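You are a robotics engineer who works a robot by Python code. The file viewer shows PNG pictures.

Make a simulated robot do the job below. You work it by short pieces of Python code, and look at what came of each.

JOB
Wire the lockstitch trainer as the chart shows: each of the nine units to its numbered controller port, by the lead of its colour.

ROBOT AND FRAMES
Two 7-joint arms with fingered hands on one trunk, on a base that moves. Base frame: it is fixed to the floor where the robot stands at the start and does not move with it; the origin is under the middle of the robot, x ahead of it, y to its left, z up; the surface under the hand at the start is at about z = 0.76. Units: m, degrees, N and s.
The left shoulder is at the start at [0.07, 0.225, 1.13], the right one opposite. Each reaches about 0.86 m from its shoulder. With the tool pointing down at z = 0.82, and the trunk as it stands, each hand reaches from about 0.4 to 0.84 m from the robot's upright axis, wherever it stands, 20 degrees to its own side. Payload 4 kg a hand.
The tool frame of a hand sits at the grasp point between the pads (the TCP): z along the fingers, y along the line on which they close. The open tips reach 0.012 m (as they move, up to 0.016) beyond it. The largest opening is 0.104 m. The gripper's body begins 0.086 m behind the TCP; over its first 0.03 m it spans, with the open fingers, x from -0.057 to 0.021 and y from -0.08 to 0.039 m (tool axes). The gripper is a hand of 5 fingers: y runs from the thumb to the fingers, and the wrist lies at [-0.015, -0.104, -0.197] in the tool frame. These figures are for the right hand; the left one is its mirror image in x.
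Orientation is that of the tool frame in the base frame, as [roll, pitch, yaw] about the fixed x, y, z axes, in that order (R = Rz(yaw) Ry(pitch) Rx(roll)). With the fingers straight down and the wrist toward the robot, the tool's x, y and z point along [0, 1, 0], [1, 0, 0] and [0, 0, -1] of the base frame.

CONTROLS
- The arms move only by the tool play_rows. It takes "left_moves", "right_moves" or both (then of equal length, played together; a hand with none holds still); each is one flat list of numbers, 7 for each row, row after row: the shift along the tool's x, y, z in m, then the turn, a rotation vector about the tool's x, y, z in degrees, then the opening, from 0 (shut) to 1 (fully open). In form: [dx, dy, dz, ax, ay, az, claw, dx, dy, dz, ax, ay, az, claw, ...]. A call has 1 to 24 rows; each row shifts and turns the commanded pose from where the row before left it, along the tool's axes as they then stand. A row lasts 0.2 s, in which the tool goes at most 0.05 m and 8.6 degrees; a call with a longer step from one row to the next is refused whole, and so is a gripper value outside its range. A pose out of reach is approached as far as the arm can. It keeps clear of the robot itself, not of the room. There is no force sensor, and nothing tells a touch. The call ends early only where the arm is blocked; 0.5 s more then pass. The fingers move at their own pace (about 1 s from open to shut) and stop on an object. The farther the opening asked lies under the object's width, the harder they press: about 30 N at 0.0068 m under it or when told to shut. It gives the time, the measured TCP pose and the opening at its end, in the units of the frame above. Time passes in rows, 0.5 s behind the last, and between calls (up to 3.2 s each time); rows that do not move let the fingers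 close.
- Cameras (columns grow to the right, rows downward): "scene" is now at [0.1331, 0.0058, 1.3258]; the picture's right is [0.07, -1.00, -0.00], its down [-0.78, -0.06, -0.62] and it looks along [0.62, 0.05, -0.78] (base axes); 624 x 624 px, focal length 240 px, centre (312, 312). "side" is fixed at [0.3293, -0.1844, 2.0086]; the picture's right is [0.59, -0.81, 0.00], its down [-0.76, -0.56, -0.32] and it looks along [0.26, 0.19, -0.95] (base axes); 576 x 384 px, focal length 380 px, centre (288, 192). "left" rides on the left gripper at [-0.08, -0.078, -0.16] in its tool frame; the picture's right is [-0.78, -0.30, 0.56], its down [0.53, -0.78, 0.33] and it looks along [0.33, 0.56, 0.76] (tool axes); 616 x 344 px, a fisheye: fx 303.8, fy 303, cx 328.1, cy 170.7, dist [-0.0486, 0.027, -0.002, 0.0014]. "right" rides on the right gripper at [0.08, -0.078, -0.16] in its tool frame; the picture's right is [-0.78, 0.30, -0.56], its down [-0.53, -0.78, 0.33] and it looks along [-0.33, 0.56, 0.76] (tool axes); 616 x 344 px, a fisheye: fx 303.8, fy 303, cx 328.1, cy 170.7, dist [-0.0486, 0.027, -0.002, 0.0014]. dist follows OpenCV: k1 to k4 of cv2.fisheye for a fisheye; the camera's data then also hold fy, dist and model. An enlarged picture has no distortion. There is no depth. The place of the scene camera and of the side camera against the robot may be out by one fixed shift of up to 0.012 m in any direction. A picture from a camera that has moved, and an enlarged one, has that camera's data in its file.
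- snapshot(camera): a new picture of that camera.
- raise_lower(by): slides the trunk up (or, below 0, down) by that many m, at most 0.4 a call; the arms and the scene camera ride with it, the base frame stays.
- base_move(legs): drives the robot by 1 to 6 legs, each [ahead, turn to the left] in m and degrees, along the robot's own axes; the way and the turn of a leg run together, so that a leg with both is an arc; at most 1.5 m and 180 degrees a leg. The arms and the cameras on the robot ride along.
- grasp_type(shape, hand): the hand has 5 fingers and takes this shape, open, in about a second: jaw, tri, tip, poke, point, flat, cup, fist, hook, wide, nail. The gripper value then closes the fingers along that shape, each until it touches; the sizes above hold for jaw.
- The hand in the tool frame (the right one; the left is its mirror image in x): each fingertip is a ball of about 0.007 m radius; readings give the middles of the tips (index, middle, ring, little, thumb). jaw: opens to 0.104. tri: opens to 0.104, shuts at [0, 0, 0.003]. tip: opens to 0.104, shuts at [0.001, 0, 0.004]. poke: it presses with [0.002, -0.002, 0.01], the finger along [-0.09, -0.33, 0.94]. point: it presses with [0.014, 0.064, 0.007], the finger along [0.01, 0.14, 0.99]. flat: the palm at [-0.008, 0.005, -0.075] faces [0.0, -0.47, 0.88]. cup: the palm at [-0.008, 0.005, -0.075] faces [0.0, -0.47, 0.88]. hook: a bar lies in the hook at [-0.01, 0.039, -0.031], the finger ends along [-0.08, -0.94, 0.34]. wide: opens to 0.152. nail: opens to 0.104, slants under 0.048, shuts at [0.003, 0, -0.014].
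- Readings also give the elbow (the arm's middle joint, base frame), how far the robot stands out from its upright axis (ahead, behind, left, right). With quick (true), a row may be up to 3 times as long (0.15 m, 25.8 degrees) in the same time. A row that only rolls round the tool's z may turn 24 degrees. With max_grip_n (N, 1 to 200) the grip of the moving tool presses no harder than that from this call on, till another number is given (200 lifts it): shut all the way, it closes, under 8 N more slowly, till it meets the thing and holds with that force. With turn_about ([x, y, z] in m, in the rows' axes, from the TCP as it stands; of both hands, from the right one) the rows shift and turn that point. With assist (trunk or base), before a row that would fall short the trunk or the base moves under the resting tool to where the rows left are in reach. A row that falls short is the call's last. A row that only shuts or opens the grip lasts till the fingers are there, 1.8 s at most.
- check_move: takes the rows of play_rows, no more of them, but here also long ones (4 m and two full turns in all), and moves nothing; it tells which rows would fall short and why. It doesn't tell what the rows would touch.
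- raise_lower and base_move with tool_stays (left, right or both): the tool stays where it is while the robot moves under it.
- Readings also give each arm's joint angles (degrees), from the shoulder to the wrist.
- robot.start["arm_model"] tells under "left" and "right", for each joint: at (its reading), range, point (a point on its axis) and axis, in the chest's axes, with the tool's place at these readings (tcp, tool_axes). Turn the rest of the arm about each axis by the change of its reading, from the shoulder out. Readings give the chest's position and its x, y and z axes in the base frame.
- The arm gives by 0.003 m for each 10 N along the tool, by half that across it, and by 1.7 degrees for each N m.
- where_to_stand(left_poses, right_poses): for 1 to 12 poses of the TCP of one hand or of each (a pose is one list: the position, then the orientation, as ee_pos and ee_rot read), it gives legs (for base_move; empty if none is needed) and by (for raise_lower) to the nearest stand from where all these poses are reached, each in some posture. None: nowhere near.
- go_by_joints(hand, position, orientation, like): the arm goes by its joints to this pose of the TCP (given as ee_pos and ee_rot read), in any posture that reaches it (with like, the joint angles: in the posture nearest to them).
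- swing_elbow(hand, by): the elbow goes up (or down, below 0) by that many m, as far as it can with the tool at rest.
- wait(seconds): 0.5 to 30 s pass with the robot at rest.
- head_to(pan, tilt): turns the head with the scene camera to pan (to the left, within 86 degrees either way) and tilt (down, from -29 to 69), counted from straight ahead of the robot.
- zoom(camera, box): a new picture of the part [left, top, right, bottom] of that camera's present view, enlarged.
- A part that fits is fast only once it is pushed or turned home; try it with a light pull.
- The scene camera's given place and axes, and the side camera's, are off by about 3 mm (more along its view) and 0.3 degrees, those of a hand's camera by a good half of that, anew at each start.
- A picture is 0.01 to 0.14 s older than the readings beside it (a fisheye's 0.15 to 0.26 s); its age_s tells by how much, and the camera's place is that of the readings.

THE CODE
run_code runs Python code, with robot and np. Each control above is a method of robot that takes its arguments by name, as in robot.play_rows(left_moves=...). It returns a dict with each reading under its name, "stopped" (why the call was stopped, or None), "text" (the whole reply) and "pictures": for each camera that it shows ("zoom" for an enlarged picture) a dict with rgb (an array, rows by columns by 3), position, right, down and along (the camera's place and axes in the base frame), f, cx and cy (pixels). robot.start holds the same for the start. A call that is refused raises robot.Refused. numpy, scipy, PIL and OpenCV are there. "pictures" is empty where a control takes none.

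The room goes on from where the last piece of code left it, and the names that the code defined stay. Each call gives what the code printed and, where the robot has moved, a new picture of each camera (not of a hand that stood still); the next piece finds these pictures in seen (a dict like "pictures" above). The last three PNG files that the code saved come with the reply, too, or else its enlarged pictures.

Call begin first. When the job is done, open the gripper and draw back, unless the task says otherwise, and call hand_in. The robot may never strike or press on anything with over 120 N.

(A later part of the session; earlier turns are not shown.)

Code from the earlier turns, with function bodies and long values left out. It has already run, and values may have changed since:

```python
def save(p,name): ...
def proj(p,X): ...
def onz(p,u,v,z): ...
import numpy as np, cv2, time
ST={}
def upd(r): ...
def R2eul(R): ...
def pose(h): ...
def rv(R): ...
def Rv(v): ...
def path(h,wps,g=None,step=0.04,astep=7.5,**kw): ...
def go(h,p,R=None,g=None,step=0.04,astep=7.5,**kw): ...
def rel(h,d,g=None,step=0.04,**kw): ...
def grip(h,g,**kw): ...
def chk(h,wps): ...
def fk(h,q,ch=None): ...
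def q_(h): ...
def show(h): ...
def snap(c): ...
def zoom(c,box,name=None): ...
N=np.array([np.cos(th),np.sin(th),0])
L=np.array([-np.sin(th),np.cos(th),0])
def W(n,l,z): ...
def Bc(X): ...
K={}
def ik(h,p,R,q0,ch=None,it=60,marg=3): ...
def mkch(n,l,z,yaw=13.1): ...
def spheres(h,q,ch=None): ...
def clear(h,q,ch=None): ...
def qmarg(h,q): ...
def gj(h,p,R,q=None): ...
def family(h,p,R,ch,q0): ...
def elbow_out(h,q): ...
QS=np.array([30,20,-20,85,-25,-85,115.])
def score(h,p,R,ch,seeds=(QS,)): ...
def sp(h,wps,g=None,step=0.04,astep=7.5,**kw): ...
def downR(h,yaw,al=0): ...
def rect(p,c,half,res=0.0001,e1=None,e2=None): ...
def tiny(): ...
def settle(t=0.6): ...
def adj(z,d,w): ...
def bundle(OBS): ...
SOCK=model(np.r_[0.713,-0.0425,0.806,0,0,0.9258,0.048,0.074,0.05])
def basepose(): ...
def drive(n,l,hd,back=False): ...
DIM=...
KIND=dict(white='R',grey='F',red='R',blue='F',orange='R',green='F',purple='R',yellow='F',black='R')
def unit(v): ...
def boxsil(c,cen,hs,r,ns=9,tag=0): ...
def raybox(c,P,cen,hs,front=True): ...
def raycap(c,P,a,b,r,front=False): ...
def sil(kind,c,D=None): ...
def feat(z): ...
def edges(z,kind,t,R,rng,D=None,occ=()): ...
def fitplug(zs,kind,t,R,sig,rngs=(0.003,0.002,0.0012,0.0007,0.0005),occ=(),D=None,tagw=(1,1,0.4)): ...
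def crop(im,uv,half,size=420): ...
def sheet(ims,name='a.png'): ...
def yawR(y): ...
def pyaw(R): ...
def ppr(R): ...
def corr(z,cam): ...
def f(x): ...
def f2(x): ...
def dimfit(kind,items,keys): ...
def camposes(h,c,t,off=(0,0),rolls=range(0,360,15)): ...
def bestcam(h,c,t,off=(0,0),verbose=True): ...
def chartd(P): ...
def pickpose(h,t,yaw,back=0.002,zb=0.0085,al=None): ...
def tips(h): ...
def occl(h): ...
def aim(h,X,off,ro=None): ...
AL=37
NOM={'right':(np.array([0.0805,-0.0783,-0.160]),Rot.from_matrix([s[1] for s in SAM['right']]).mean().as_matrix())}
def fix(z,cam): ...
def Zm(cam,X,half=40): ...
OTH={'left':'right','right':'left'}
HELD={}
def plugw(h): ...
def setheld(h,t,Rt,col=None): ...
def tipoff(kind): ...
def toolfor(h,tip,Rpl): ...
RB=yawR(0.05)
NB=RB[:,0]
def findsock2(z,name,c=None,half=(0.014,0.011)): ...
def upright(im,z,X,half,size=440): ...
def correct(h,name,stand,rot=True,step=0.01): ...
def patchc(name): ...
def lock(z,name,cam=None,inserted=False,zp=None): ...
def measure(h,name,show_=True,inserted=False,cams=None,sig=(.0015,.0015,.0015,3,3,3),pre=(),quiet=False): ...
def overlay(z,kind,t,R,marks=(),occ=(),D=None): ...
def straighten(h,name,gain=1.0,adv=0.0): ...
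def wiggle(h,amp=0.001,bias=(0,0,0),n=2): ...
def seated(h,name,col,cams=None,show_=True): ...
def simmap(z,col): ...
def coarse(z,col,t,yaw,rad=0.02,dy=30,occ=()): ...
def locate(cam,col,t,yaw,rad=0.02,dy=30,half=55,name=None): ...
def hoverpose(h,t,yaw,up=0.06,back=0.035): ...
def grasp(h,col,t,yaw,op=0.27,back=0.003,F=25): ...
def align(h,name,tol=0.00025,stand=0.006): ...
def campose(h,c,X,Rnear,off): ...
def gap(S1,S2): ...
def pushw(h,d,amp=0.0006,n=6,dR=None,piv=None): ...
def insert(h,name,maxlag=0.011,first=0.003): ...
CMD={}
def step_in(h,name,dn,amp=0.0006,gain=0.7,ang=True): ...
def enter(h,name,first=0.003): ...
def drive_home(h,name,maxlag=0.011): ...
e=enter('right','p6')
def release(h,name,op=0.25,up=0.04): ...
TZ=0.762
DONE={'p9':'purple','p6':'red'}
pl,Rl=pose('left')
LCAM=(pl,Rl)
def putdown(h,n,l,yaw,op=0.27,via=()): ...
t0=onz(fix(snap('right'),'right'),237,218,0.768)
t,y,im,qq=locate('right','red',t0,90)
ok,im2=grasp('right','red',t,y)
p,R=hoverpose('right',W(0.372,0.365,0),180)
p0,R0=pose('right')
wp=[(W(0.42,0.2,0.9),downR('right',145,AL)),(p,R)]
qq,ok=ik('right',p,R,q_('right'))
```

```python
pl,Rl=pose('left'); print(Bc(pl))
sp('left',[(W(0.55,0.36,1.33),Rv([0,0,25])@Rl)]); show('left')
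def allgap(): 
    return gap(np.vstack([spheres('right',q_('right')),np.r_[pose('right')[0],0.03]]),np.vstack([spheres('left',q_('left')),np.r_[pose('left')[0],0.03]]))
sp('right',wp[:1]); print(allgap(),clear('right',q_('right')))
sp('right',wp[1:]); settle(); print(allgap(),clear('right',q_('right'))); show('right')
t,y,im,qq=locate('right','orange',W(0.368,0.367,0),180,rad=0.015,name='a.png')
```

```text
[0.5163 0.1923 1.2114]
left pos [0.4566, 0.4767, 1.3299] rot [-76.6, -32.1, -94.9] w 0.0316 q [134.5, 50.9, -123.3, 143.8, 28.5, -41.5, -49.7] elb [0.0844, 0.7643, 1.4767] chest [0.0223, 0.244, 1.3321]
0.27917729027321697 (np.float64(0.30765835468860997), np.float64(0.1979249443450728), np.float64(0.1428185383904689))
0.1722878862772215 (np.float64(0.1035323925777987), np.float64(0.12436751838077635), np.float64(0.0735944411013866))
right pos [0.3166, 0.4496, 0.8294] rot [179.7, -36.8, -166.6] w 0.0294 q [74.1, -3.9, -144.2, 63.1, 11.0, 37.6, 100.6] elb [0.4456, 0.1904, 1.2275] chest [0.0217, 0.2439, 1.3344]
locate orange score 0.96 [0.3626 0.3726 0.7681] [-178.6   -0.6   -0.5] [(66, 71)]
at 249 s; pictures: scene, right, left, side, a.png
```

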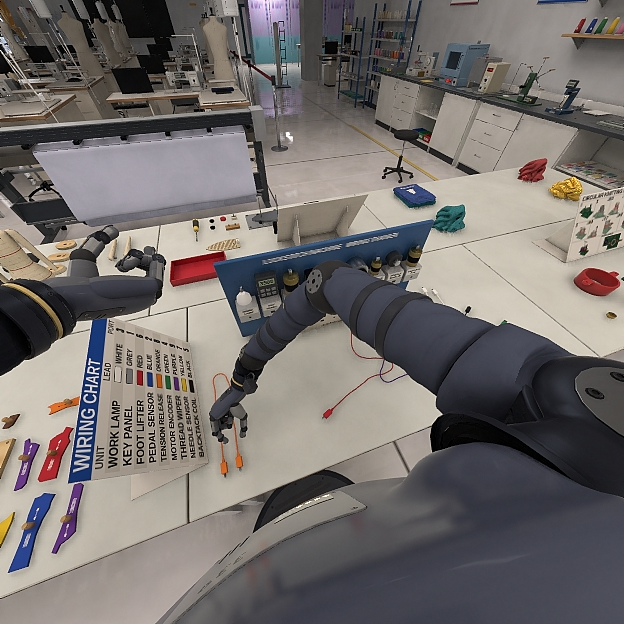

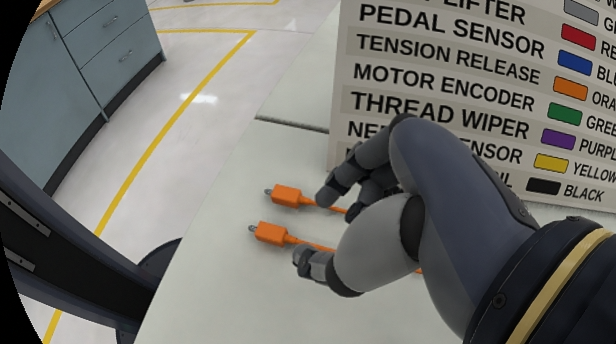

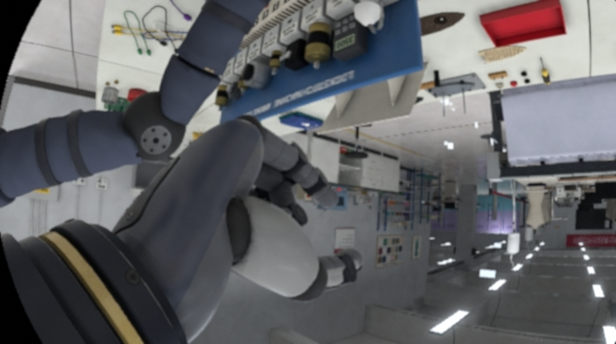

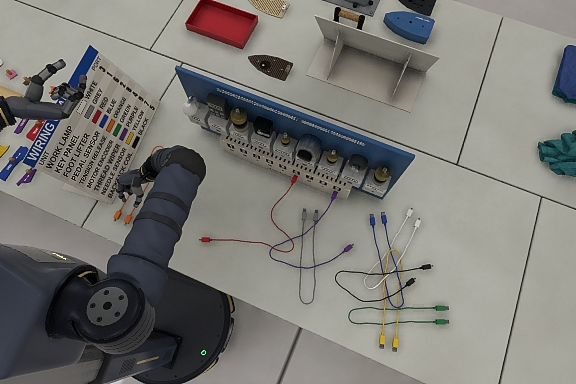

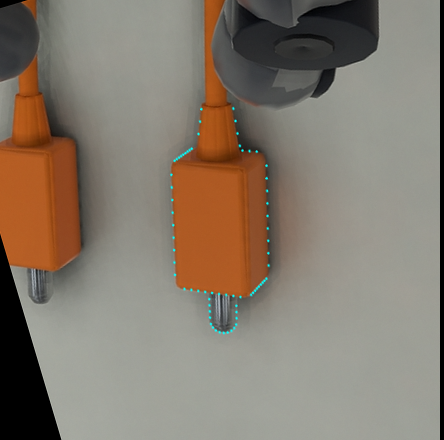

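```python
ok,im2=grasp('right','orange',t,y,op=0.25); sheet([im2]); assert ok
p,R=toolfor('right',SOCK['p8']-0.016*NB,RB); p0,R0=pose('right')
wp=[(p0+[0,0,0.06],R0),(W(0.42,0.25,0.9),downR('right',135,AL)),(W(0.48,0.12,0.9),downR('right',70,AL)),(W(0.55,0.0,0.88),downR('right',20,AL)),(W(0.60,-0.12,0.86),R)]
sp('right',wp,step=0.025,astep=6); settle(); show('right')
```

```text
refit [-2.6 -1.9 -0.1] [-178.3   -0.5   -0.1] [(43, 50)]
 held w 0.0086 dz 1.1 inhand [ 2.7 -0.7  7.9] [-179.5   -0.5    0.6] [(43, 45)] [0.0008, 0.0105, 0.0044] [0.0018, -0.0133, 0.0038]
right pos [0.6113, 0.0182, 0.8607] rot [179.1, -37.3, 15.2] w 0.0093 q [9.1, 48.7, -44.8, 100.7, -9.7, -83.4, 157.0] elb [0.2883, -0.152, 1.1115] chest [0.0214, 0.246, 1.331]
at 265 s; pictures: scene, right, side, a.png
```

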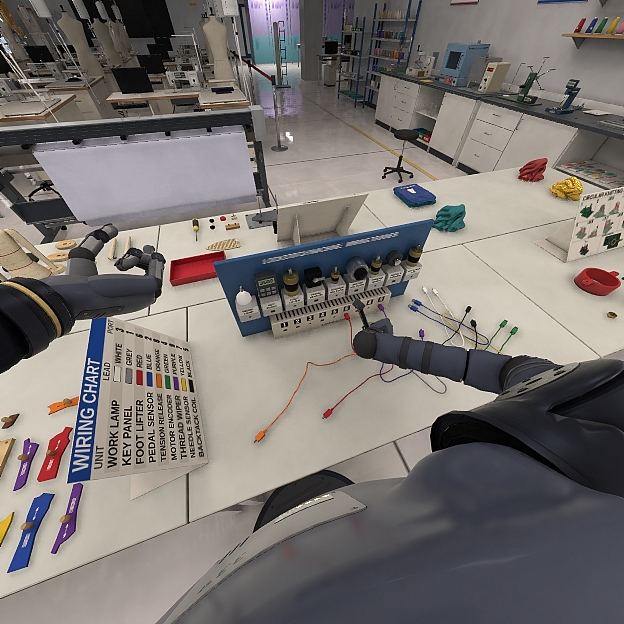

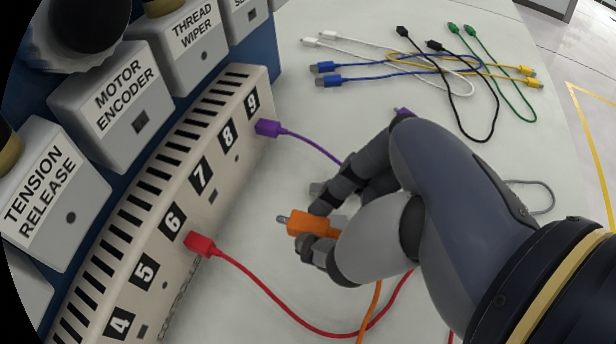

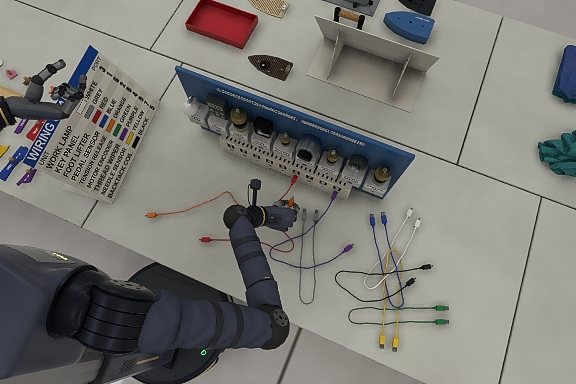

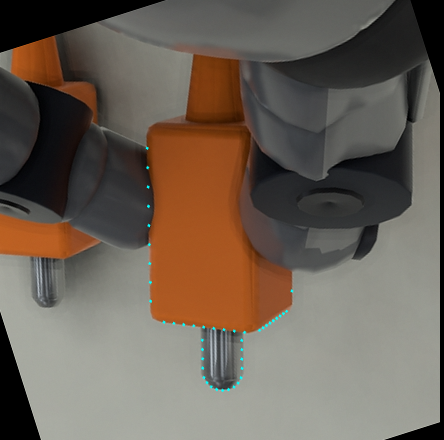

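```python
def camto(h,c,X,Rnear,off,via=()):
    pl,Rl=campose(h,W(*c),X,Rnear,off); ql,ok=ik(h,pl,Rl,QCAM.get(h,q_(h))); o=OTH[h]
    g=gap(np.vstack([spheres(o,q_(o)),np.r_[pose(o)[0],0.03]]),np.vstack([spheres(h,ql),np.r_[pl,0.03]])); print(' cam gap',round(g,3),np.round(clear(h,ql),3),ok)
    assert g>0.035 and min(clear(h,ql))>0.02
    sp(h,[(pl+np.array(v),Rl) for v in via]+[(pl,Rl)],step=0.035); settle(); print(' now',round(allgap(),3),np.round(clear(h,q_(h)),3))
QCAM={'left':np.array([58,13,-118,94,-43,-35,-37.])}
def approach(h,name,stand=0.016,via=()):
    Rg=RB if abs(ppr(plugw(h)[1])[2])<90 else RB@Rv([180,0,0])
    p,R=toolfor(h,SOCK[name]-stand*NB,Rg); sp(h,list(via)+[(p-0.035*NB+[0,0,0.012],R),(p,R)],step=0.02,astep=5); settle(); show(h)
approach('right','p8')
camto('left',(0.47,0.31,0.93),SOCK['p8'],LCAM[1],(60,-30),via=[(0,0,0.25)])
okA=align('right','p8',tol=0.0006); print(okA)
```

```text
right pos [0.6927, -0.0323, 0.8093] rot [179.1, -37.3, 15.2] w 0.0087 q [16.5, 44.2, -44.0, 75.1, -8.6, -63.9, 153.6] elb [0.3161, -0.1253, 1.1016] chest [0.0214, 0.246, 1.3312]
 cam gap 0.132 [0.064 0.204 0.134] True
 now 0.133 [0.065 0.204 0.132]
p8 tip(n,l,z)mm [-17.66  -0.25  -0.93] ypr [1.2 2.6 1.6] inl [(33, 50), (38, 55)] lock [0.93, 0.94] inhand [ 2.8 -1.7  6.8]
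p8 tip(n,l,z)mm [-6.87 -0.12 -0.03] ypr [-0.6 -0.4  1.5] inl [(42, 49), (46, 53)] lock [0.94, 0.95] inhand [ 2.4 -1.3  7.7]
True
at 274 s; pictures: scene, right, left, side, a.png
```

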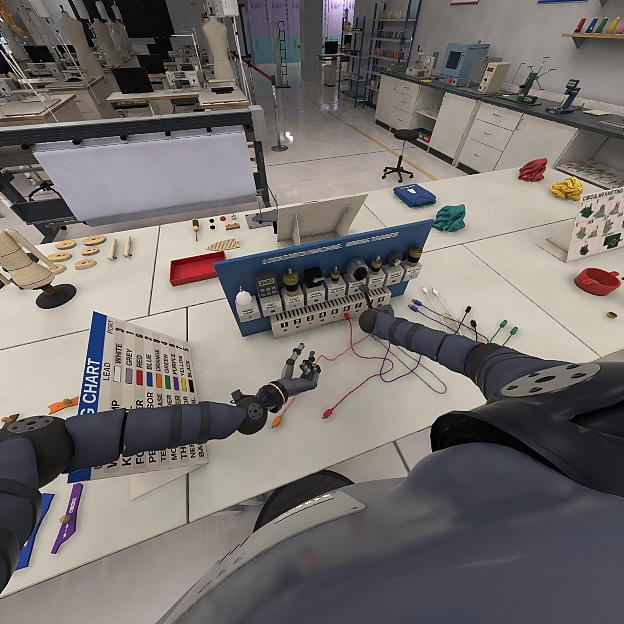

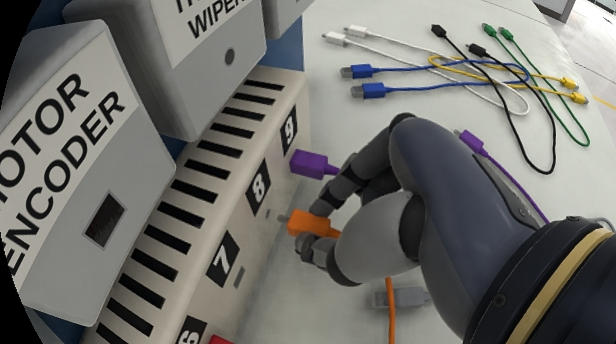

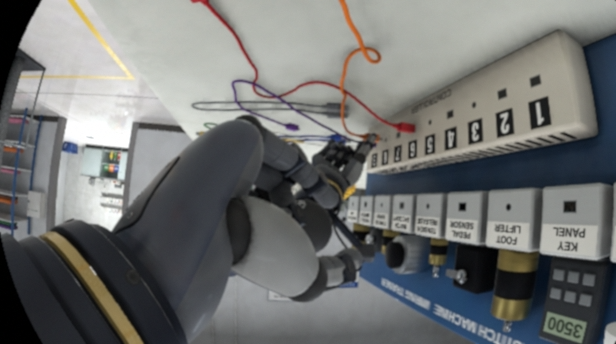

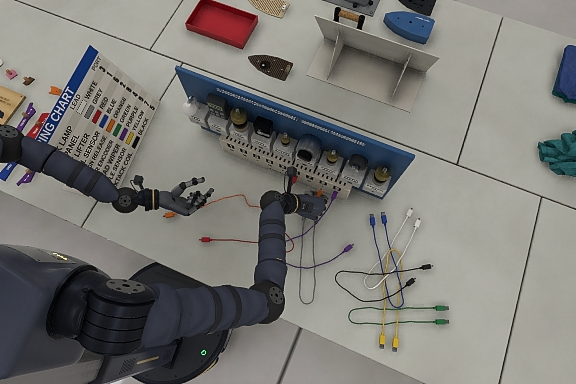

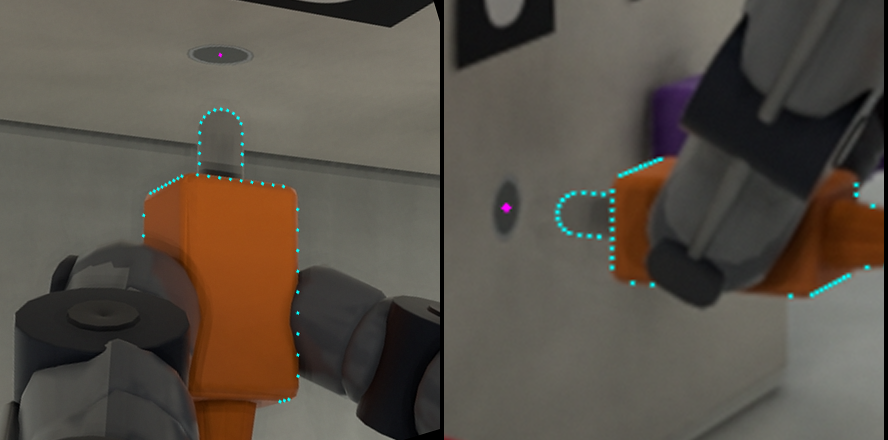

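```python
def plugin(h,name):
    e=enter(h,name)
    if e[0]<0.001: sheet(HELD[h]['ims']); print('NOT ENTERED'); return False
    if not drive_home(h,name): print('NOT HOME'); return False
    e,ims=release(h,name)
    if abs(e[0])<0.0007: DONE[name]=HELD[h]['col']
    return abs(e[0])<0.0007
p,R=pose('right'); print('cam',Bc(p+R@NOM['right'][0]))
print(plugin('right','p8'),DONE)
```

```text
cam [ 0.6514 -0.1079  0.9877]
p8 tip(n,l,z)mm [ 1.24 -0.11 -0.02] ypr [-0.3 -0.3  1. ] inl [(37, 47), (39, 56)] lock [0.99, 1.0] inhand [ 2.2 -1.   7.7]
p8 tip(n,l,z)mm [ 4.56 -0.28  0.09] ypr [ 0.8 -2.7  0.8] inl [(30, 45), (37, 54)] lock [0.97, 1.0] inhand [ 1.7 -0.4  6.3]
   cmd 8.0 lag 3.4 [0.0209, 0.2429, 1.3326]
p8 tip(n,l,z)mm [ 6.19 -0.41 -0.06] ypr [ 1.6 -0.3  0.7] inl [(26, 45), (35, 55)] lock [0.91, 1.0] inhand [ 1.1 -0.3  6.1]
   cmd 13.0 lag 6.8 [0.0193, 0.2437, 1.3312]
p8 tip(n,l,z)mm [10.23 -0.01  0.03] ypr [ 0.5 -0.1  1.2] inl [(27, 45), (38, 55)] lock [0.96, 0.99] inhand [ 1.7 -0.7  5.3]
   cmd 17.2 lag 7.0 [0.0197, 0.2436, 1.3312]
 spring [0.1 2.2 0.3]
SEATED? p8 orange front(n,l,z)mm [0.1  0.08 0.03] [-0.7  0.1  1.5] [(56, 71), (51, 67)] [0.99, 1.0]
True {'p9': 'purple', 'p6': 'red', 'p8': 'orange'}
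at 287 s; pictures: scene, right, side, a.png
```

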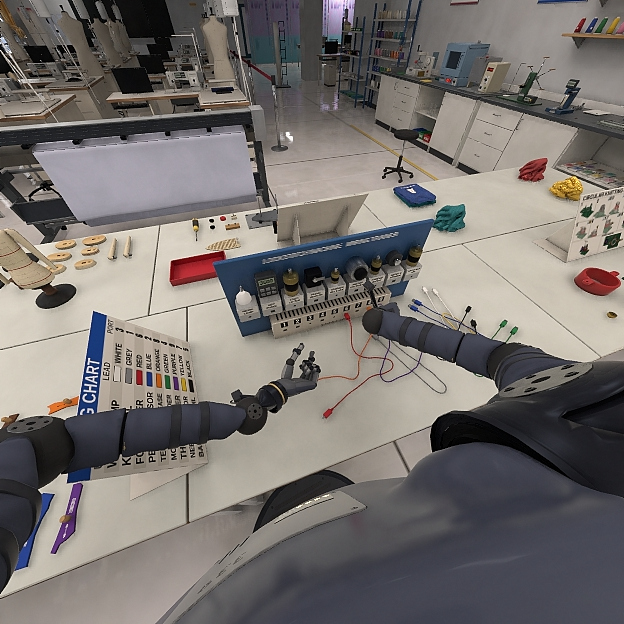

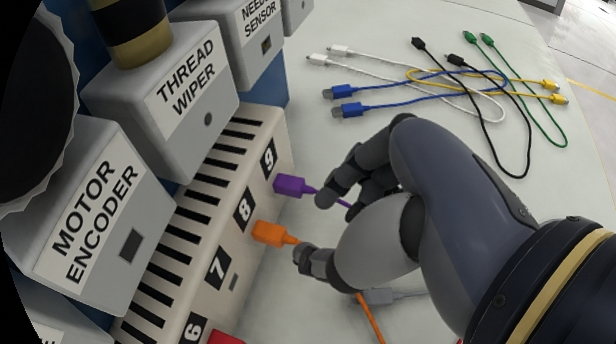

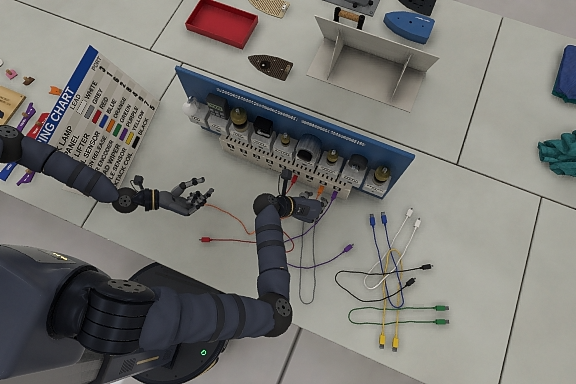

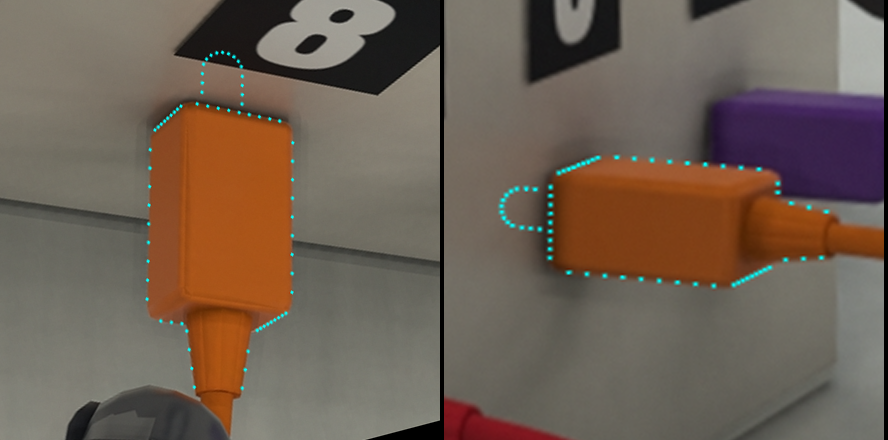

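```python
pl,Rl=pose('left'); sp('left',[(pl+[0,0,0.25],Rl),(W(0.55,0.36,1.33),Rv([0,0,25])@Rl)])
p0,R0=pose('right'); sp('right',[(p0+W(-0.06,0,0.06),R0),(W(0.50,-0.42,1.05),downR('right',30,15))]); settle()
def top(cam='side',box=None,n=(0.28,0.82),l=(0.5,-0.8),res=0.001,name='a.png',z=0.766):
    c=W(np.mean(n),np.mean(l),z); p=fix(snap(cam),cam)
    uv=proj(p,np.array([W(a,b,z) for a in n for b in l])); H,Wd=p['rgb'].shape[:2]
    bx=[max(0,uv[:,0].min()),max(0,uv[:,1].min()),min(Wd,uv[:,0].max()),min(H,uv[:,1].max())]
    zz=fix(zoom(cam,bx),cam); im,X=rect(zz,c,(abs(l[0]-l[1])/2,abs(n[1]-n[0])/2),res,e1=-L,e2=-N); im=np.ascontiguousarray(im)
    for a in np.arange(np.ceil(n[0]*10)/10,n[1],0.1):
        y=int((n[1]-a)/res); cv2.line(im,(0,y),(8,y),(0,0,0),1); cv2.putText(im,f'{a:.1f}',(10,y+4),0,0.4,(0,0,0),1)
    for b in np.arange(np.ceil(l[1]*10)/10,l[0],0.1):
        x=int((l[0]-b)/res); cv2.line(im,(x,im.shape[0]-8),(x,im.shape[0]),(0,0,0),1); cv2.putText(im,f'{b:.1f}',(x-12,im.shape[0]-12),0,0.4,(0,0,0),1)
    if name: save(im,name)
    return im
top(l=(0.35,-0.45),n=(0.3,0.76),res=0.0008);
```

```text
at 294 s; pictures: scene, right, left, side, a.png
```

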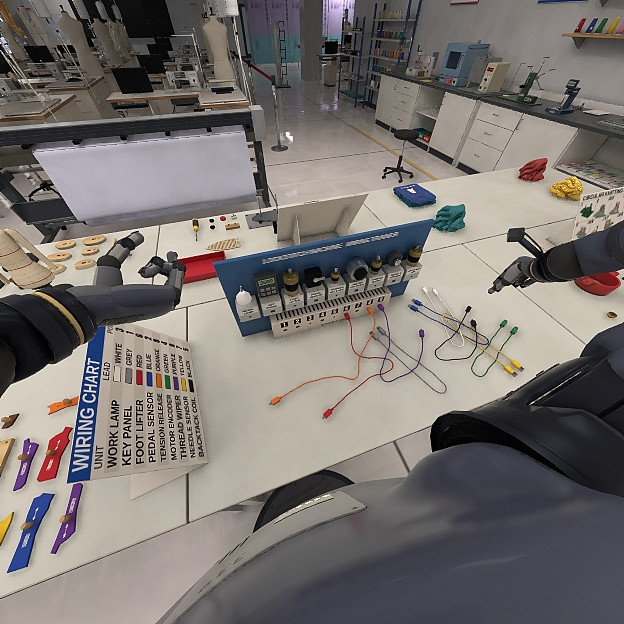

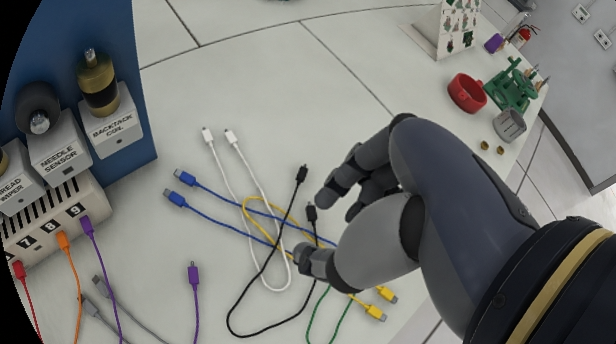

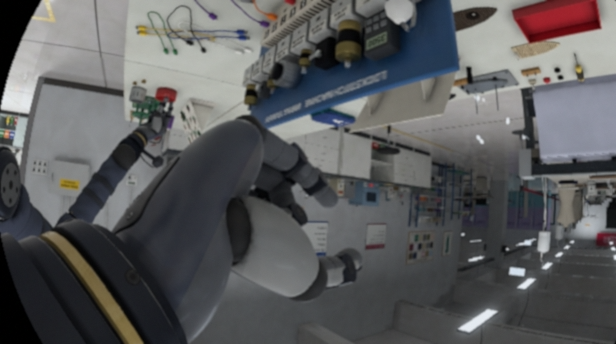

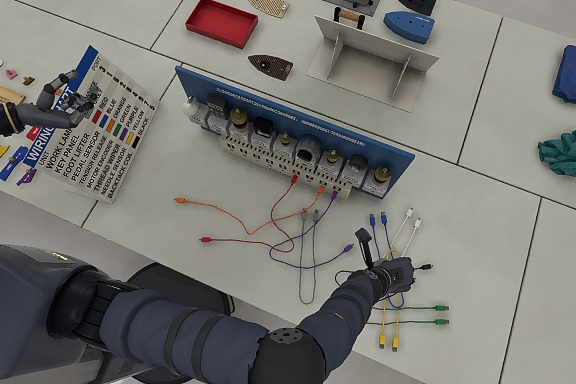

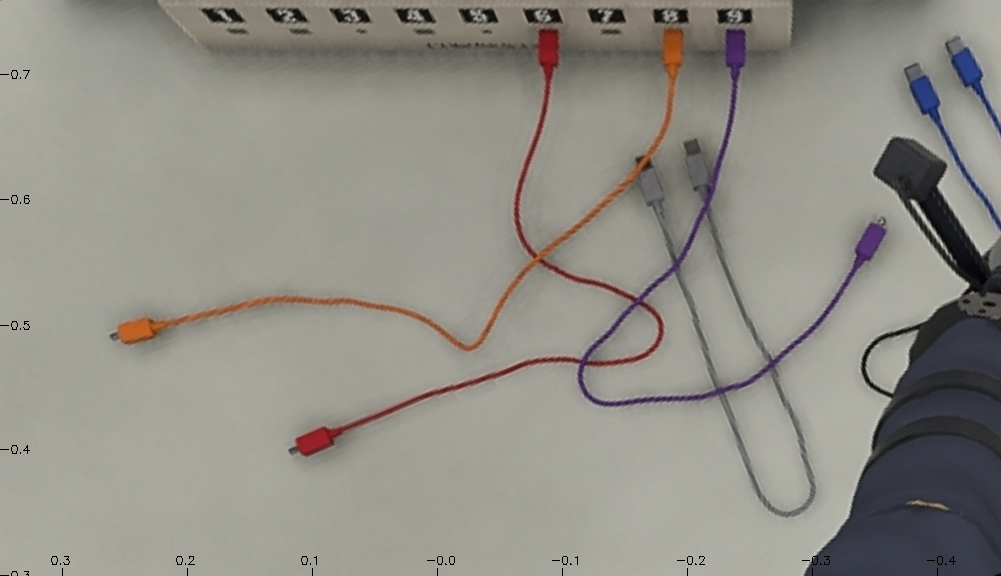

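```python
TT={'gpick':(0.607,-0.167,0.772,15),'p1':(0.695,0.15,0.81,0),'u1':(0.695,0.254,0.93,0),'u2':(0.695,0.18,0.93,0),'p4':(0.695,0.005,0.81,0),'p7':(0.695,-0.138,0.81,0),'u6':(0.695,-0.117,0.93,0),'u8':(0.695,-0.265,0.93,0),'u9':(0.695,-0.339,0.93,0),
    'black':(0.62,-0.62,0.772,-55),'green':(0.48,-0.70,0.772,-65),'yel':(0.36,-0.57,0.772,-160)}
print(list(TT))
seeds=(QS,np.array([40,45,-50,85,30,-30,60.]),np.array([70,10,-130,65,10,35,100.]))
for z0,n0 in [(1.25,0.12),(1.33,0.12)]:
  for l0,hd in [(-0.35,0),(-0.45,0),(-0.55,0),(-0.45,-20),(-0.55,-20),(-0.65,-20)]:
    ch=mkch(n0,l0,z0,13.1+hd)
    print(z0,n0,l0,hd,[int(score('left',W(*v[:3]),downR('left',v[3],AL),ch,seeds)[0]) for v in TT.values()])
tiny()
```

```text
['gpick', 'p1', 'u1', 'u2', 'p4', 'p7', 'u6', 'u8', 'u9', 'black', 'green', 'yel']
1.25 0.12 -0.35 0 [-1, 52, 50, 40, 39, 27, 12, -1, -1, -1, -1, -1]
1.25 0.12 -0.45 0 [-1, 60, 64, 54, 48, 34, 26, 7, -1, -1, -1, -1]
1.25 0.12 -0.55 0 [-1, 45, 28, 57, 58, 44, 33, 20, 11, -1, -1, -1]
1.25 0.12 -0.45 -20 [-1, 52, 58, 51, 45, 37, 22, 12, 3, -1, -1, -1]
1.25 0.12 -0.55 -20 [-1, 53, 35, 61, 50, 42, 28, 22, 15, -1, -1, -1]
1.25 0.12 -0.65 -20 [-1, -1, -1, 12, 57, 49, 39, 24, 22, -1, -1, -1]
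1.33 0.12 -0.35 0 [-1, 47, 58, 50, 39, 29, 22, 5, -1, -1, -1, -1]
1.33 0.12 -0.45 0 [-1, 50, 53, 62, 45, 36, 33, 17, 7, -1, -1, -1]
1.33 0.12 -0.55 0 [-1, -1, -1, 44, 52, 42, 41, 30, 21, -1, -1, -1]
1.33 0.12 -0.45 -20 [-1, 55, 60, 53, 47, 39, 32, 23, 12, -1, -1, -1]
1.33 0.12 -0.55 -20 [-1, 27, -1, 52, 52, 44, 37, 31, 25, -1, -1, -1]
1.33 0.12 -0.65 -20 [-1, -1, -1, -1, 46, 50, 48, 34, 32, -1, -1, -1]
at 294 s; pictures: t.png
```

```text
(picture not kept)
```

```python
def score(h,p,R,ch,seeds=(QS,)):
    F=[]
    for s in seeds: F+=family(h,p,R,ch,s)
    F=[q for q in F if elbow_out(h,q)>0.23 and min(np.array(clear(h,q,ch))-[0.015,0.005,0.0])>0]
    if not F: return -1,None
    q=max(F,key=lambda q:qmarg(h,q)); return qmarg(h,q),q
for l0,hd in [(-0.5,-20),(-0.5,-10),(-0.58,-20)]:
    ch=mkch(0.12,l0,1.28,13.1+hd)
    print(l0,hd,{k:int(score('left',W(*v[:3]),downR('left',v[3],AL),ch,seeds)[0]) for k,v in TT.items()})
    print('  right',{k:int(score('right',W(*v[:3]),downR('right',v[3],a),ch,seeds)[0]) for k,v,a in [('blue',(0.69,-0.39,0.772,25),AL),('white',(0.77,-0.52,0.772,0),AL),('blue0',(0.69,-0.39,0.772,25),10),('white0',(0.77,-0.52,0.772,0),10),('yel',(0.36,-0.57,0.772,200),AL)]})
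tiny()
```

```text
-0.5 -20 {'gpick': 31, 'p1': 56, 'u1': 52, 'u2': 59, 'p4': 48, 'p7': 42, 'u6': 28, 'u8': 24, 'u9': 15, 'black': 37, 'green': 30, 'yel': 38}
  right {'blue': -1, 'white': -1, 'blue0': -1, 'white0': -1, 'yel': 29}
-0.5 -10 {'gpick': 32, 'p1': 58, 'u1': 51, 'u2': 61, 'p4': 53, 'p7': 43, 'u6': 33, 'u8': 21, 'u9': 12, 'black': 32, 'green': -1, 'yel': 44}
  right {'blue': -1, 'white': -1, 'blue0': -1, 'white0': -1, 'yel': 40}
-0.58 -20 {'gpick': 36, 'p1': 33, 'u1': -1, 'u2': 50, 'p4': 52, 'p7': 48, 'u6': 34, 'u8': 25, 'u9': 25, 'black': 44, 'green': 39, 'yel': 35}
  right {'blue': -1, 'white': -1, 'blue0': -1, 'white0': -1, 'yel': -1}
at 294 s; pictures: t.png
```

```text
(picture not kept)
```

```python
def fetch(h,col,n,l,yaw,via=(),op=0.27,rad=0.02,go_=True,up=0.06,back=0.035):
    t0=W(n,l,TZ+0.006); p,R=hoverpose(h,t0,yaw,up,back); sp(h,list(via)+[(p,R)],g=op); settle()
    t,y,im,qq=locate(h,col,t0,yaw,rad=rad); y=yaw+(y-yaw+180)%360-180
    if not go_ or qq[0]<0.55 or qq[1]<0.6: sheet([im]); print('stop after locate'); return False,t,y
    ok,im2=grasp(h,col,t,y,op=op); sheet([im,im2]); return ok,t,y
ok,t,y=fetch('right','purple',0.565,-0.345,-28,via=[(W(0.5,-0.36,0.92),downR('right',-10,AL))]); assert ok
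p0,R0=pose('right')
putdown('right',0.345,-0.02,120,via=[(p0+[0,0,0.07],R0),(W(0.46,-0.22,0.9),downR('right',30,AL)),(W(0.38,-0.1,0.87),downR('right',90,AL))])
settle(); show('right')
```

```text
Traceback (most recent call last):
  File "code68", line 7, in <module>
    ok,t,y=fetch('right','purple',0.565,-0.345,-28,via=[(W(0.5,-0.36,0.92),downR('right',-10,AL))]); assert ok
           ~~~~~^^^^^^^^^^^^^^^^^^^^^^^^^^^^^^^^^^^^^^^^^^^^^^^^^^^^^^^^^^^^^^^^^^^^^^^^^^^^^^^^^^^
  File "code68", line 3, in fetch
    t0=W(n,l,TZ+0.006); p,R=hoverpose(h,t0,yaw,up,back); sp(h,list(via)+[(p,R)],g=op); settle()
                                                         ~~^^^^^^^^^^^^^^^^^^^^^^^^^^
  File "code24", line 4, in sp
    if not t.startswith('every'): raise RuntimeError(t.split('\n')[0])
                                  ^^^^^^^^^^^^^^^^^^^^^^^^^^^^^^^^^^^^
RuntimeError: right hand would fall short: row 1, 2 (row 1: joint 7 at its end (1 is at the shoulder); short by 0.03 m and 10.0 degrees; another posture of the arm reaches the last pose; with assist the robot looks for a place from which the rows are in reach)
at 294 s; pictures: scene, side
```

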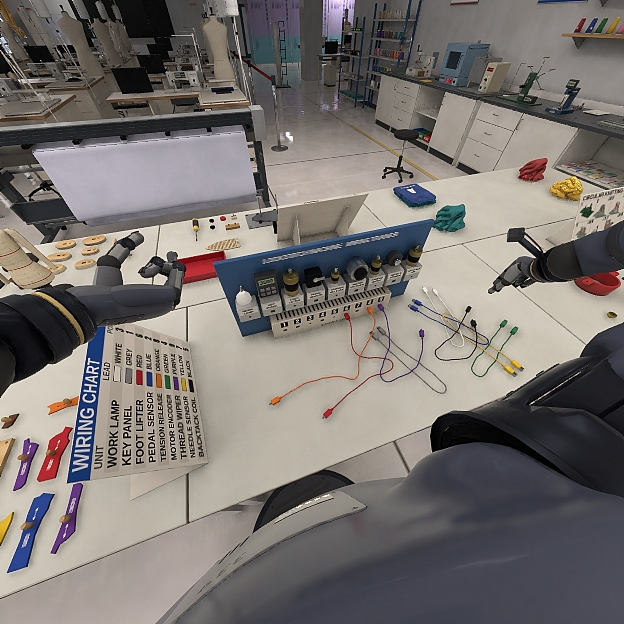

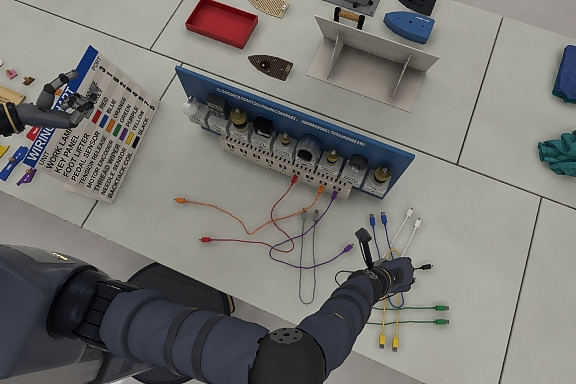

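```python
show('right'); upd(robot.swing_elbow(hand='right',by=-0.2)); show('right')
ok,t,y=fetch('right','purple',0.565,-0.345,-28,via=[(W(0.5,-0.36,0.92),downR('right',-10,AL))]); assert ok
p0,R0=pose('right')
putdown('right',0.345,-0.02,120,via=[(p0+[0,0,0.07],R0),(W(0.46,-0.22,0.9),downR('right',30,AL)),(W(0.38,-0.1,0.87),downR('right',90,AL))])
settle(); show('right')
```

```text
right pos [0.5802, -0.2965, 1.0511] rot [179.8, -14.9, 43.2] w 0.0253 q [-3.5, 120.6, -56.8, 98.7, 24.8, -11.3, 145.4] elb [0.2782, -0.2146, 1.4826] chest [0.0225, 0.244, 1.3304]
right pos [0.58, -0.2969, 1.0519] rot [179.8, -14.9, 43.2] w 0.0253 q [103.5, 114.9, -112.4, 99.0, 55.3, -49.7, 69.4] elb [0.1561, -0.2727, 1.2919] chest [0.0224, 0.2442, 1.3252]
Traceback (most recent call last):
  File "code69", line 3, in <module>
    ok,t,y=fetch('right','purple',0.565,-0.345,-28,via=[(W(0.5,-0.36,0.92),downR('right',-10,AL))]); assert ok
           ~~~~~^^^^^^^^^^^^^^^^^^^^^^^^^^^^^^^^^^^^^^^^^^^^^^^^^^^^^^^^^^^^^^^^^^^^^^^^^^^^^^^^^^^
  File "code68", line 3, in fetch
    t0=W(n,l,TZ+0.006); p,R=hoverpose(h,t0,yaw,up,back); sp(h,list(via)+[(p,R)],g=op); settle()
                                                         ~~^^^^^^^^^^^^^^^^^^^^^^^^^^
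  File "code24", line 4, in sp
    if not t.startswith('every'): raise RuntimeError(t.split('\n')[0])
                                  ^^^^^^^^^^^^^^^^^^^^^^^^^^^^^^^^^^^^
RuntimeError: right hand would fall short: row 1, 2 (row 1: joint 3, 7 at its end (1 is at the shoulder); short by 0.017 m and 5.0 degrees; another posture of the arm reaches the last pose; with assist the robot looks for a place from which the rows are in reach)
at 297 s; pictures: scene, side
```

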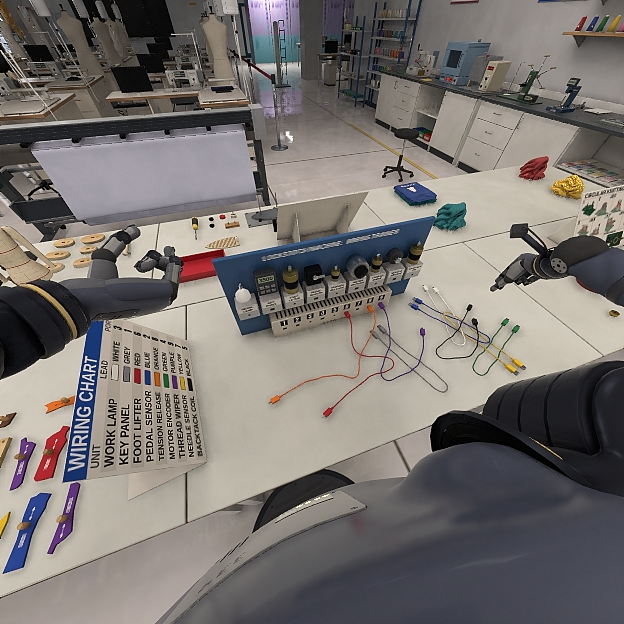

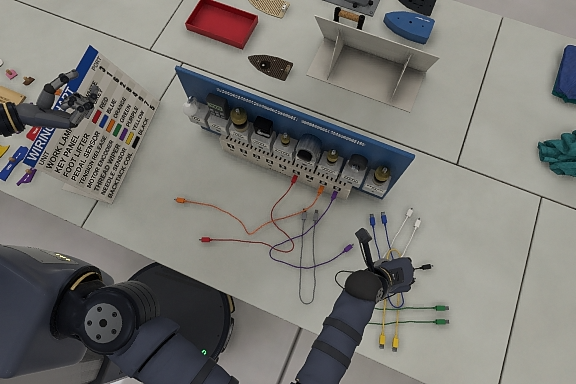

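```python
p=W(0.50,-0.36,0.98); R=downR('right',0,AL); q,ok=ik('right',p,R,np.array([-16,13,20,100,-30,-61,121.])); print(q,ok)
gj('right',p,R,q)
ok,t,y=fetch('right','purple',0.565,-0.345,-28); assert ok
p0,R0=pose('right')
putdown('right',0.345,-0.02,120,via=[(p0+[0,0,0.07],R0),(W(0.46,-0.22,0.9),downR('right',30,AL)),(W(0.38,-0.1,0.87),downR('right',90,AL))])
settle(); show('right')
```

```text
[-30.7752  33.1022  39.3891 112.3597   9.7686 -62.9985  97.7866] True
right pos [0.5698, -0.2369, 0.9796] rot [-179.7, -37.1, 13.2] w 0.0253 q [-28.4, 30.7, 39.8, 111.6, 9.3, -62.6, 94.5] elb [0.1123, -0.1545, 1.0795] chest [0.0218, 0.2449, 1.3312]
locate purple score 0.69 [ 0.5621 -0.3418  0.7682] [-29.9  -0.5  -0. ] [(55, 56)]
 refit [ 0.8  0.9 -0. ] [-30.   -0.5  -0.1] [(49, 54)]
 held w 0.0126 dz 0.5 inhand [ 1.8 -0.2  6.2] [-28.9  -1.1   0.2] [(44, 46)] [0.0015, 0.0115, 0.0041] [0.0001, -0.0113, 0.0021]
right pos [0.3442, 0.0557, 0.8229] rot [179.8, -38.3, 132.3] w 0.0279 q [-33.1, 66.6, -22.8, 99.5, -36.9, 27.0, 112.1] elb [0.2096, -0.2449, 1.205] chest [0.022, 0.2437, 1.3313]
at 323 s; pictures: scene, right, side, a.png
```

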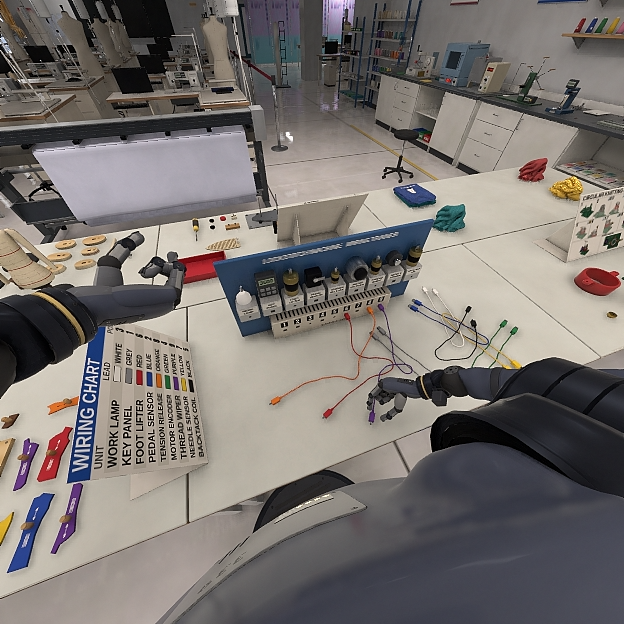

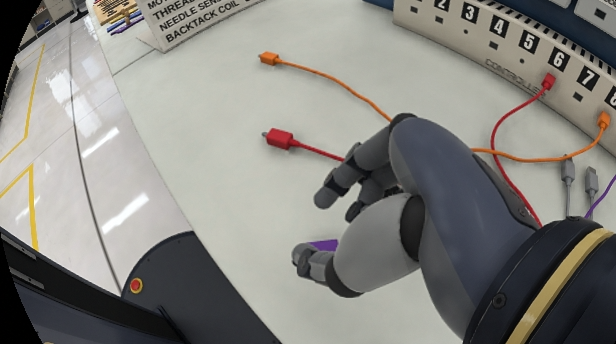

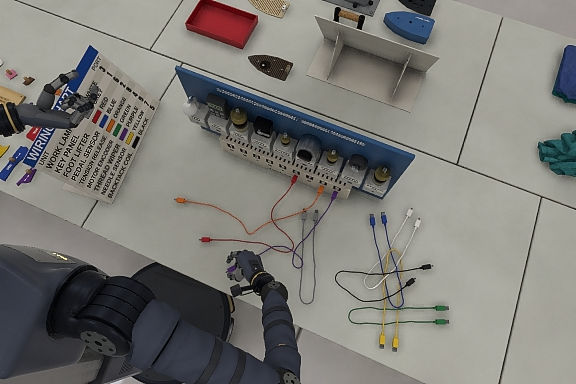

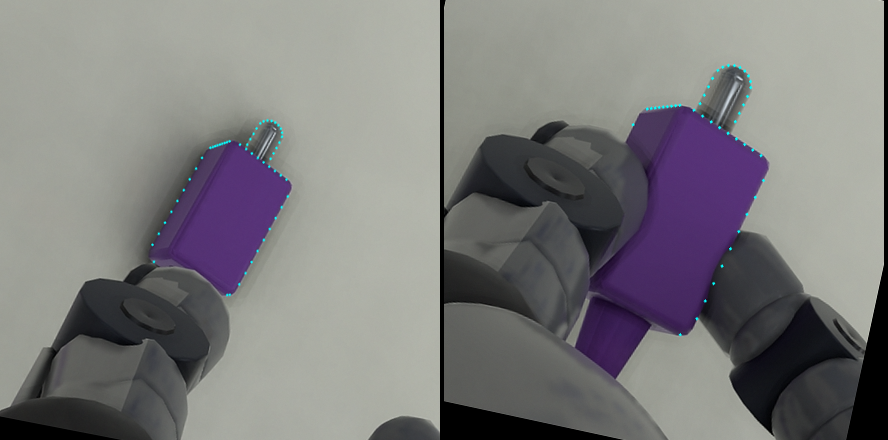

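```python
p0,R0=pose('right'); sp('right',[(W(0.42,-0.05,0.95),downR('right',90,25)),(W(0.50,-0.08,1.22),downR('right',90,0))]); show('right')
p=W(0.50,0.55,1.25); R=downR('left',-70,10); q,ok=ik('left',p,R,np.array([92,99,-76,134,72,-77,50.])); print(q,ok)
sp('left',[(p,R)]); show('left')
print([spheres(h,q_(h))[:,2].min() for h in('left','right')],ST['stands out'])
assert min(spheres(h,q_(h))[:,2].min() for h in('left','right'))>1.19
drive(0.11,-0.50,-15); upd(robot.head_to(pan=30,tilt=52)); show('left'); show('right')
```

```text
Traceback (most recent call last):
  File "code71", line 2, in <module>
    p0,R0=pose('right'); sp('right',[(W(0.42,-0.05,0.95),downR('right',90,25)),(W(0.50,-0.08,1.22),downR('right',90,0))]); show('right')
                         ~~^^^^^^^^^^^^^^^^^^^^^^^^^^^^^^^^^^^^^^^^^^^^^^^^^^^^^^^^^^^^^^^^^^^^^^^^^^^^^^^^^^^^^^^^^^^^^^
  File "code24", line 4, in sp
    if not t.startswith('every'): raise RuntimeError(t.split('\n')[0])
                                  ^^^^^^^^^^^^^^^^^^^^^^^^^^^^^^^^^^^^
RuntimeError: right hand would fall short: row 2 (row 2: joint 2, 4, 5 at its end (1 is at the shoulder); short by 0.089 m and 8.0 degrees; another posture of the arm reaches the last pose; with assist the robot looks for a place from which the rows are in reach)
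at 323 s; pictures: scene, side
```

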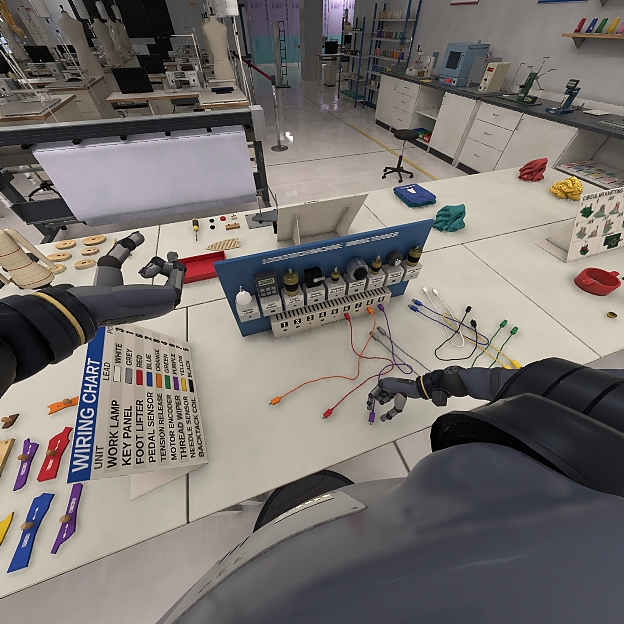

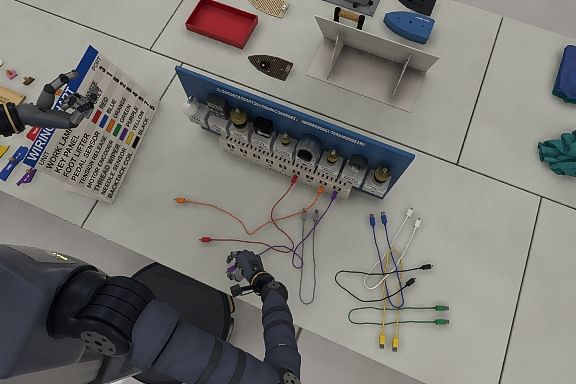

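```python
sp('right',[(W(0.45,-0.05,0.95),downR('right',90,25)),(W(0.52,-0.06,1.08),downR('right',80,20))])
upd(robot.raise_lower(by=0.10)); show('right')
QT=np.array([40,45,-45,110,15,-45,70.])
for h in['right','left']:
    p,R,pts,_=fk(h,QT); print(h,Bc(p),R2eul(R),Bc(pts[3]),spheres(h,QT)[:,2].min(),clear(h,QT))
tiny()
```

```text
right pos [0.52, 0.0594, 1.1779] rot [-179.8, -20.0, 93.0] w 0.0279 q [-43.3, 70.3, 35.0, 135.6, 53.7, -56.3, 61.2] elb [0.2111, -0.2619, 1.3489] chest [0.0222, 0.2437, 1.4307]
right [0.7318 0.1494 1.2297] [146.3936 -22.8954 117.4392] [ 0.3627 -0.1865  1.2533] 1.2533325987548962 (np.float64(0.5366843647559327), np.float64(0.12062394484581851), np.float64(0.4283325987548962))
left [0.6968 0.4593 1.2297] [146.3868  22.8824 101.626 ] [0.2622 0.7046 1.2535] 1.253487350108279 (np.float64(0.17024084872815637), np.float64(0.2269805613335272), np.float64(0.42848735010827904))
at 329 s; pictures: scene, right, left, side, t.png
```

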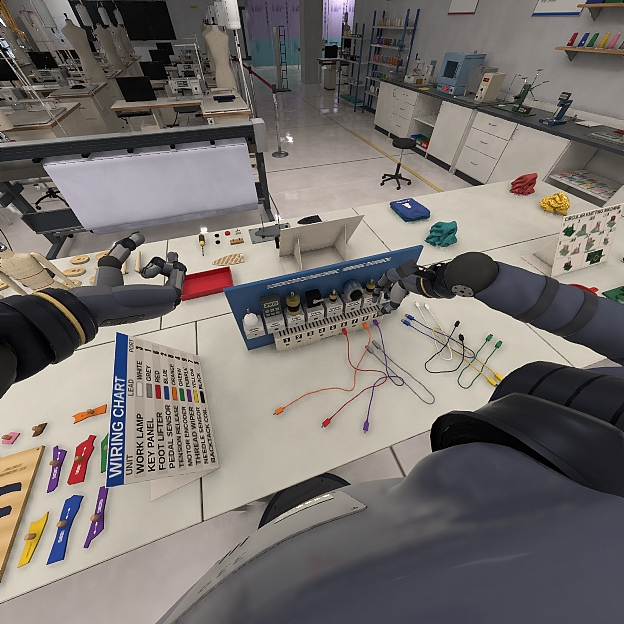

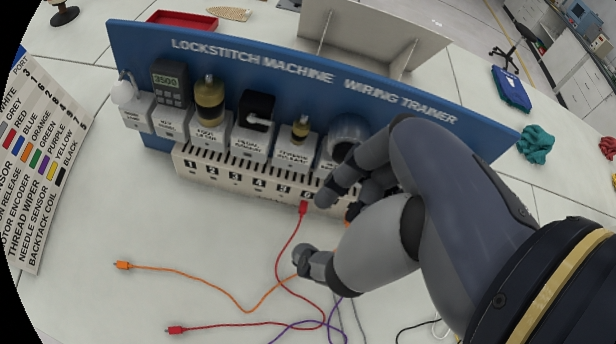

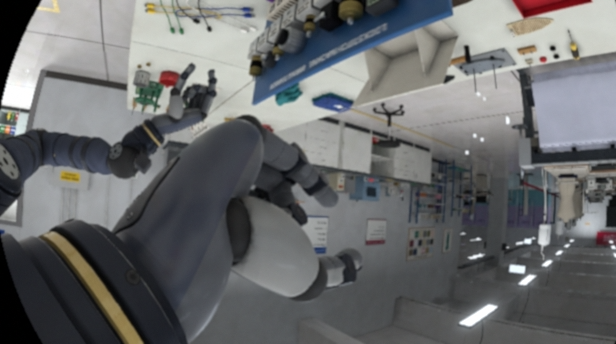

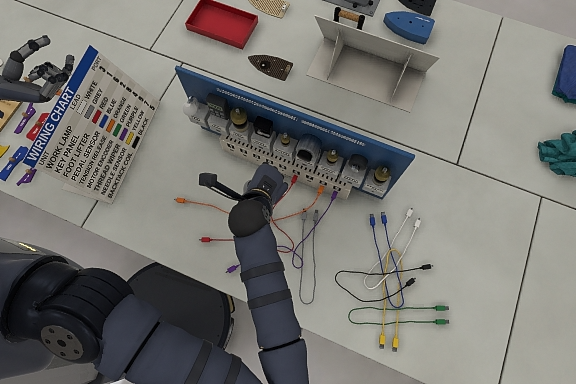

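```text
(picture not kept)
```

```python
QT=np.array([35,50,-45,128,15,-55,75.])
def travel(hs=('right','left')):
    for h in hs:
        p,R,pts,_=fk(h,QT); gj(h,p,R,QT)
    print([round(min(spheres(h,q_(h))[:,2].min()-0.06,pose(h)[0][2]),3) for h in('left','right')],ST['stands out'])
p,R,_,_=fk('right',QT); print(Bc(p))
travel()
assert min(pose(h)[0][2] for h in('left','right'))>1.2
drive(0.11,-0.50,-15); upd(robot.head_to(pan=25,tilt=55)); show('left'); show('right')
```

```text
[0.6358 0.1705 1.236 ]
right pos [0.5804, 0.3105, 1.2364] rot [150.4, -23.9, 119.2] w 0.0279 q [34.6, 49.8, -44.6, 127.9, 15.0, -55.2, 74.7] elb [0.3764, -0.1282, 1.2564] chest [0.0223, 0.2455, 1.4324]
left pos [0.495, 0.5457, 1.2376] rot [150.0, 24.2, 99.5] w 0.0316 q [37.8, 51.2, -45.4, 128.9, 17.4, -56.2, 75.6] elb [0.0682, 0.7603, 1.2564] chest [0.0206, 0.2441, 1.4166]
[np.float64(1.193), np.float64(1.188)] [0.581, 0.27, 0.549, 0.546]
STOPPED: stopped in leg 1: the robot was blocked (the scanner: something stands in the base's way); the commanded pose is now the measured one
base [  0.073   0.232 -43.2  ]
left pos [0.5596, 0.0771, 1.2385] rot [150.1, 24.1, 49.8] w 0.0316 q [37.9, 51.0, -45.5, 128.8, 17.5, -56.4, 75.4] elb [0.4449, 0.543, 1.2587] chest [0.0209, 0.244, 1.4166]
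right pos [0.4329, -0.1394, 1.2359] rot [150.2, -23.9, 69.7] w 0.0279 q [36.8, 50.1, -44.5, 128.8, 17.2, -57.0, 74.5] elb [-0.0273, -0.2705, 1.2477] chest [0.0209, 0.244, 1.4166]
at 345 s; pictures: scene, right, left, side
```

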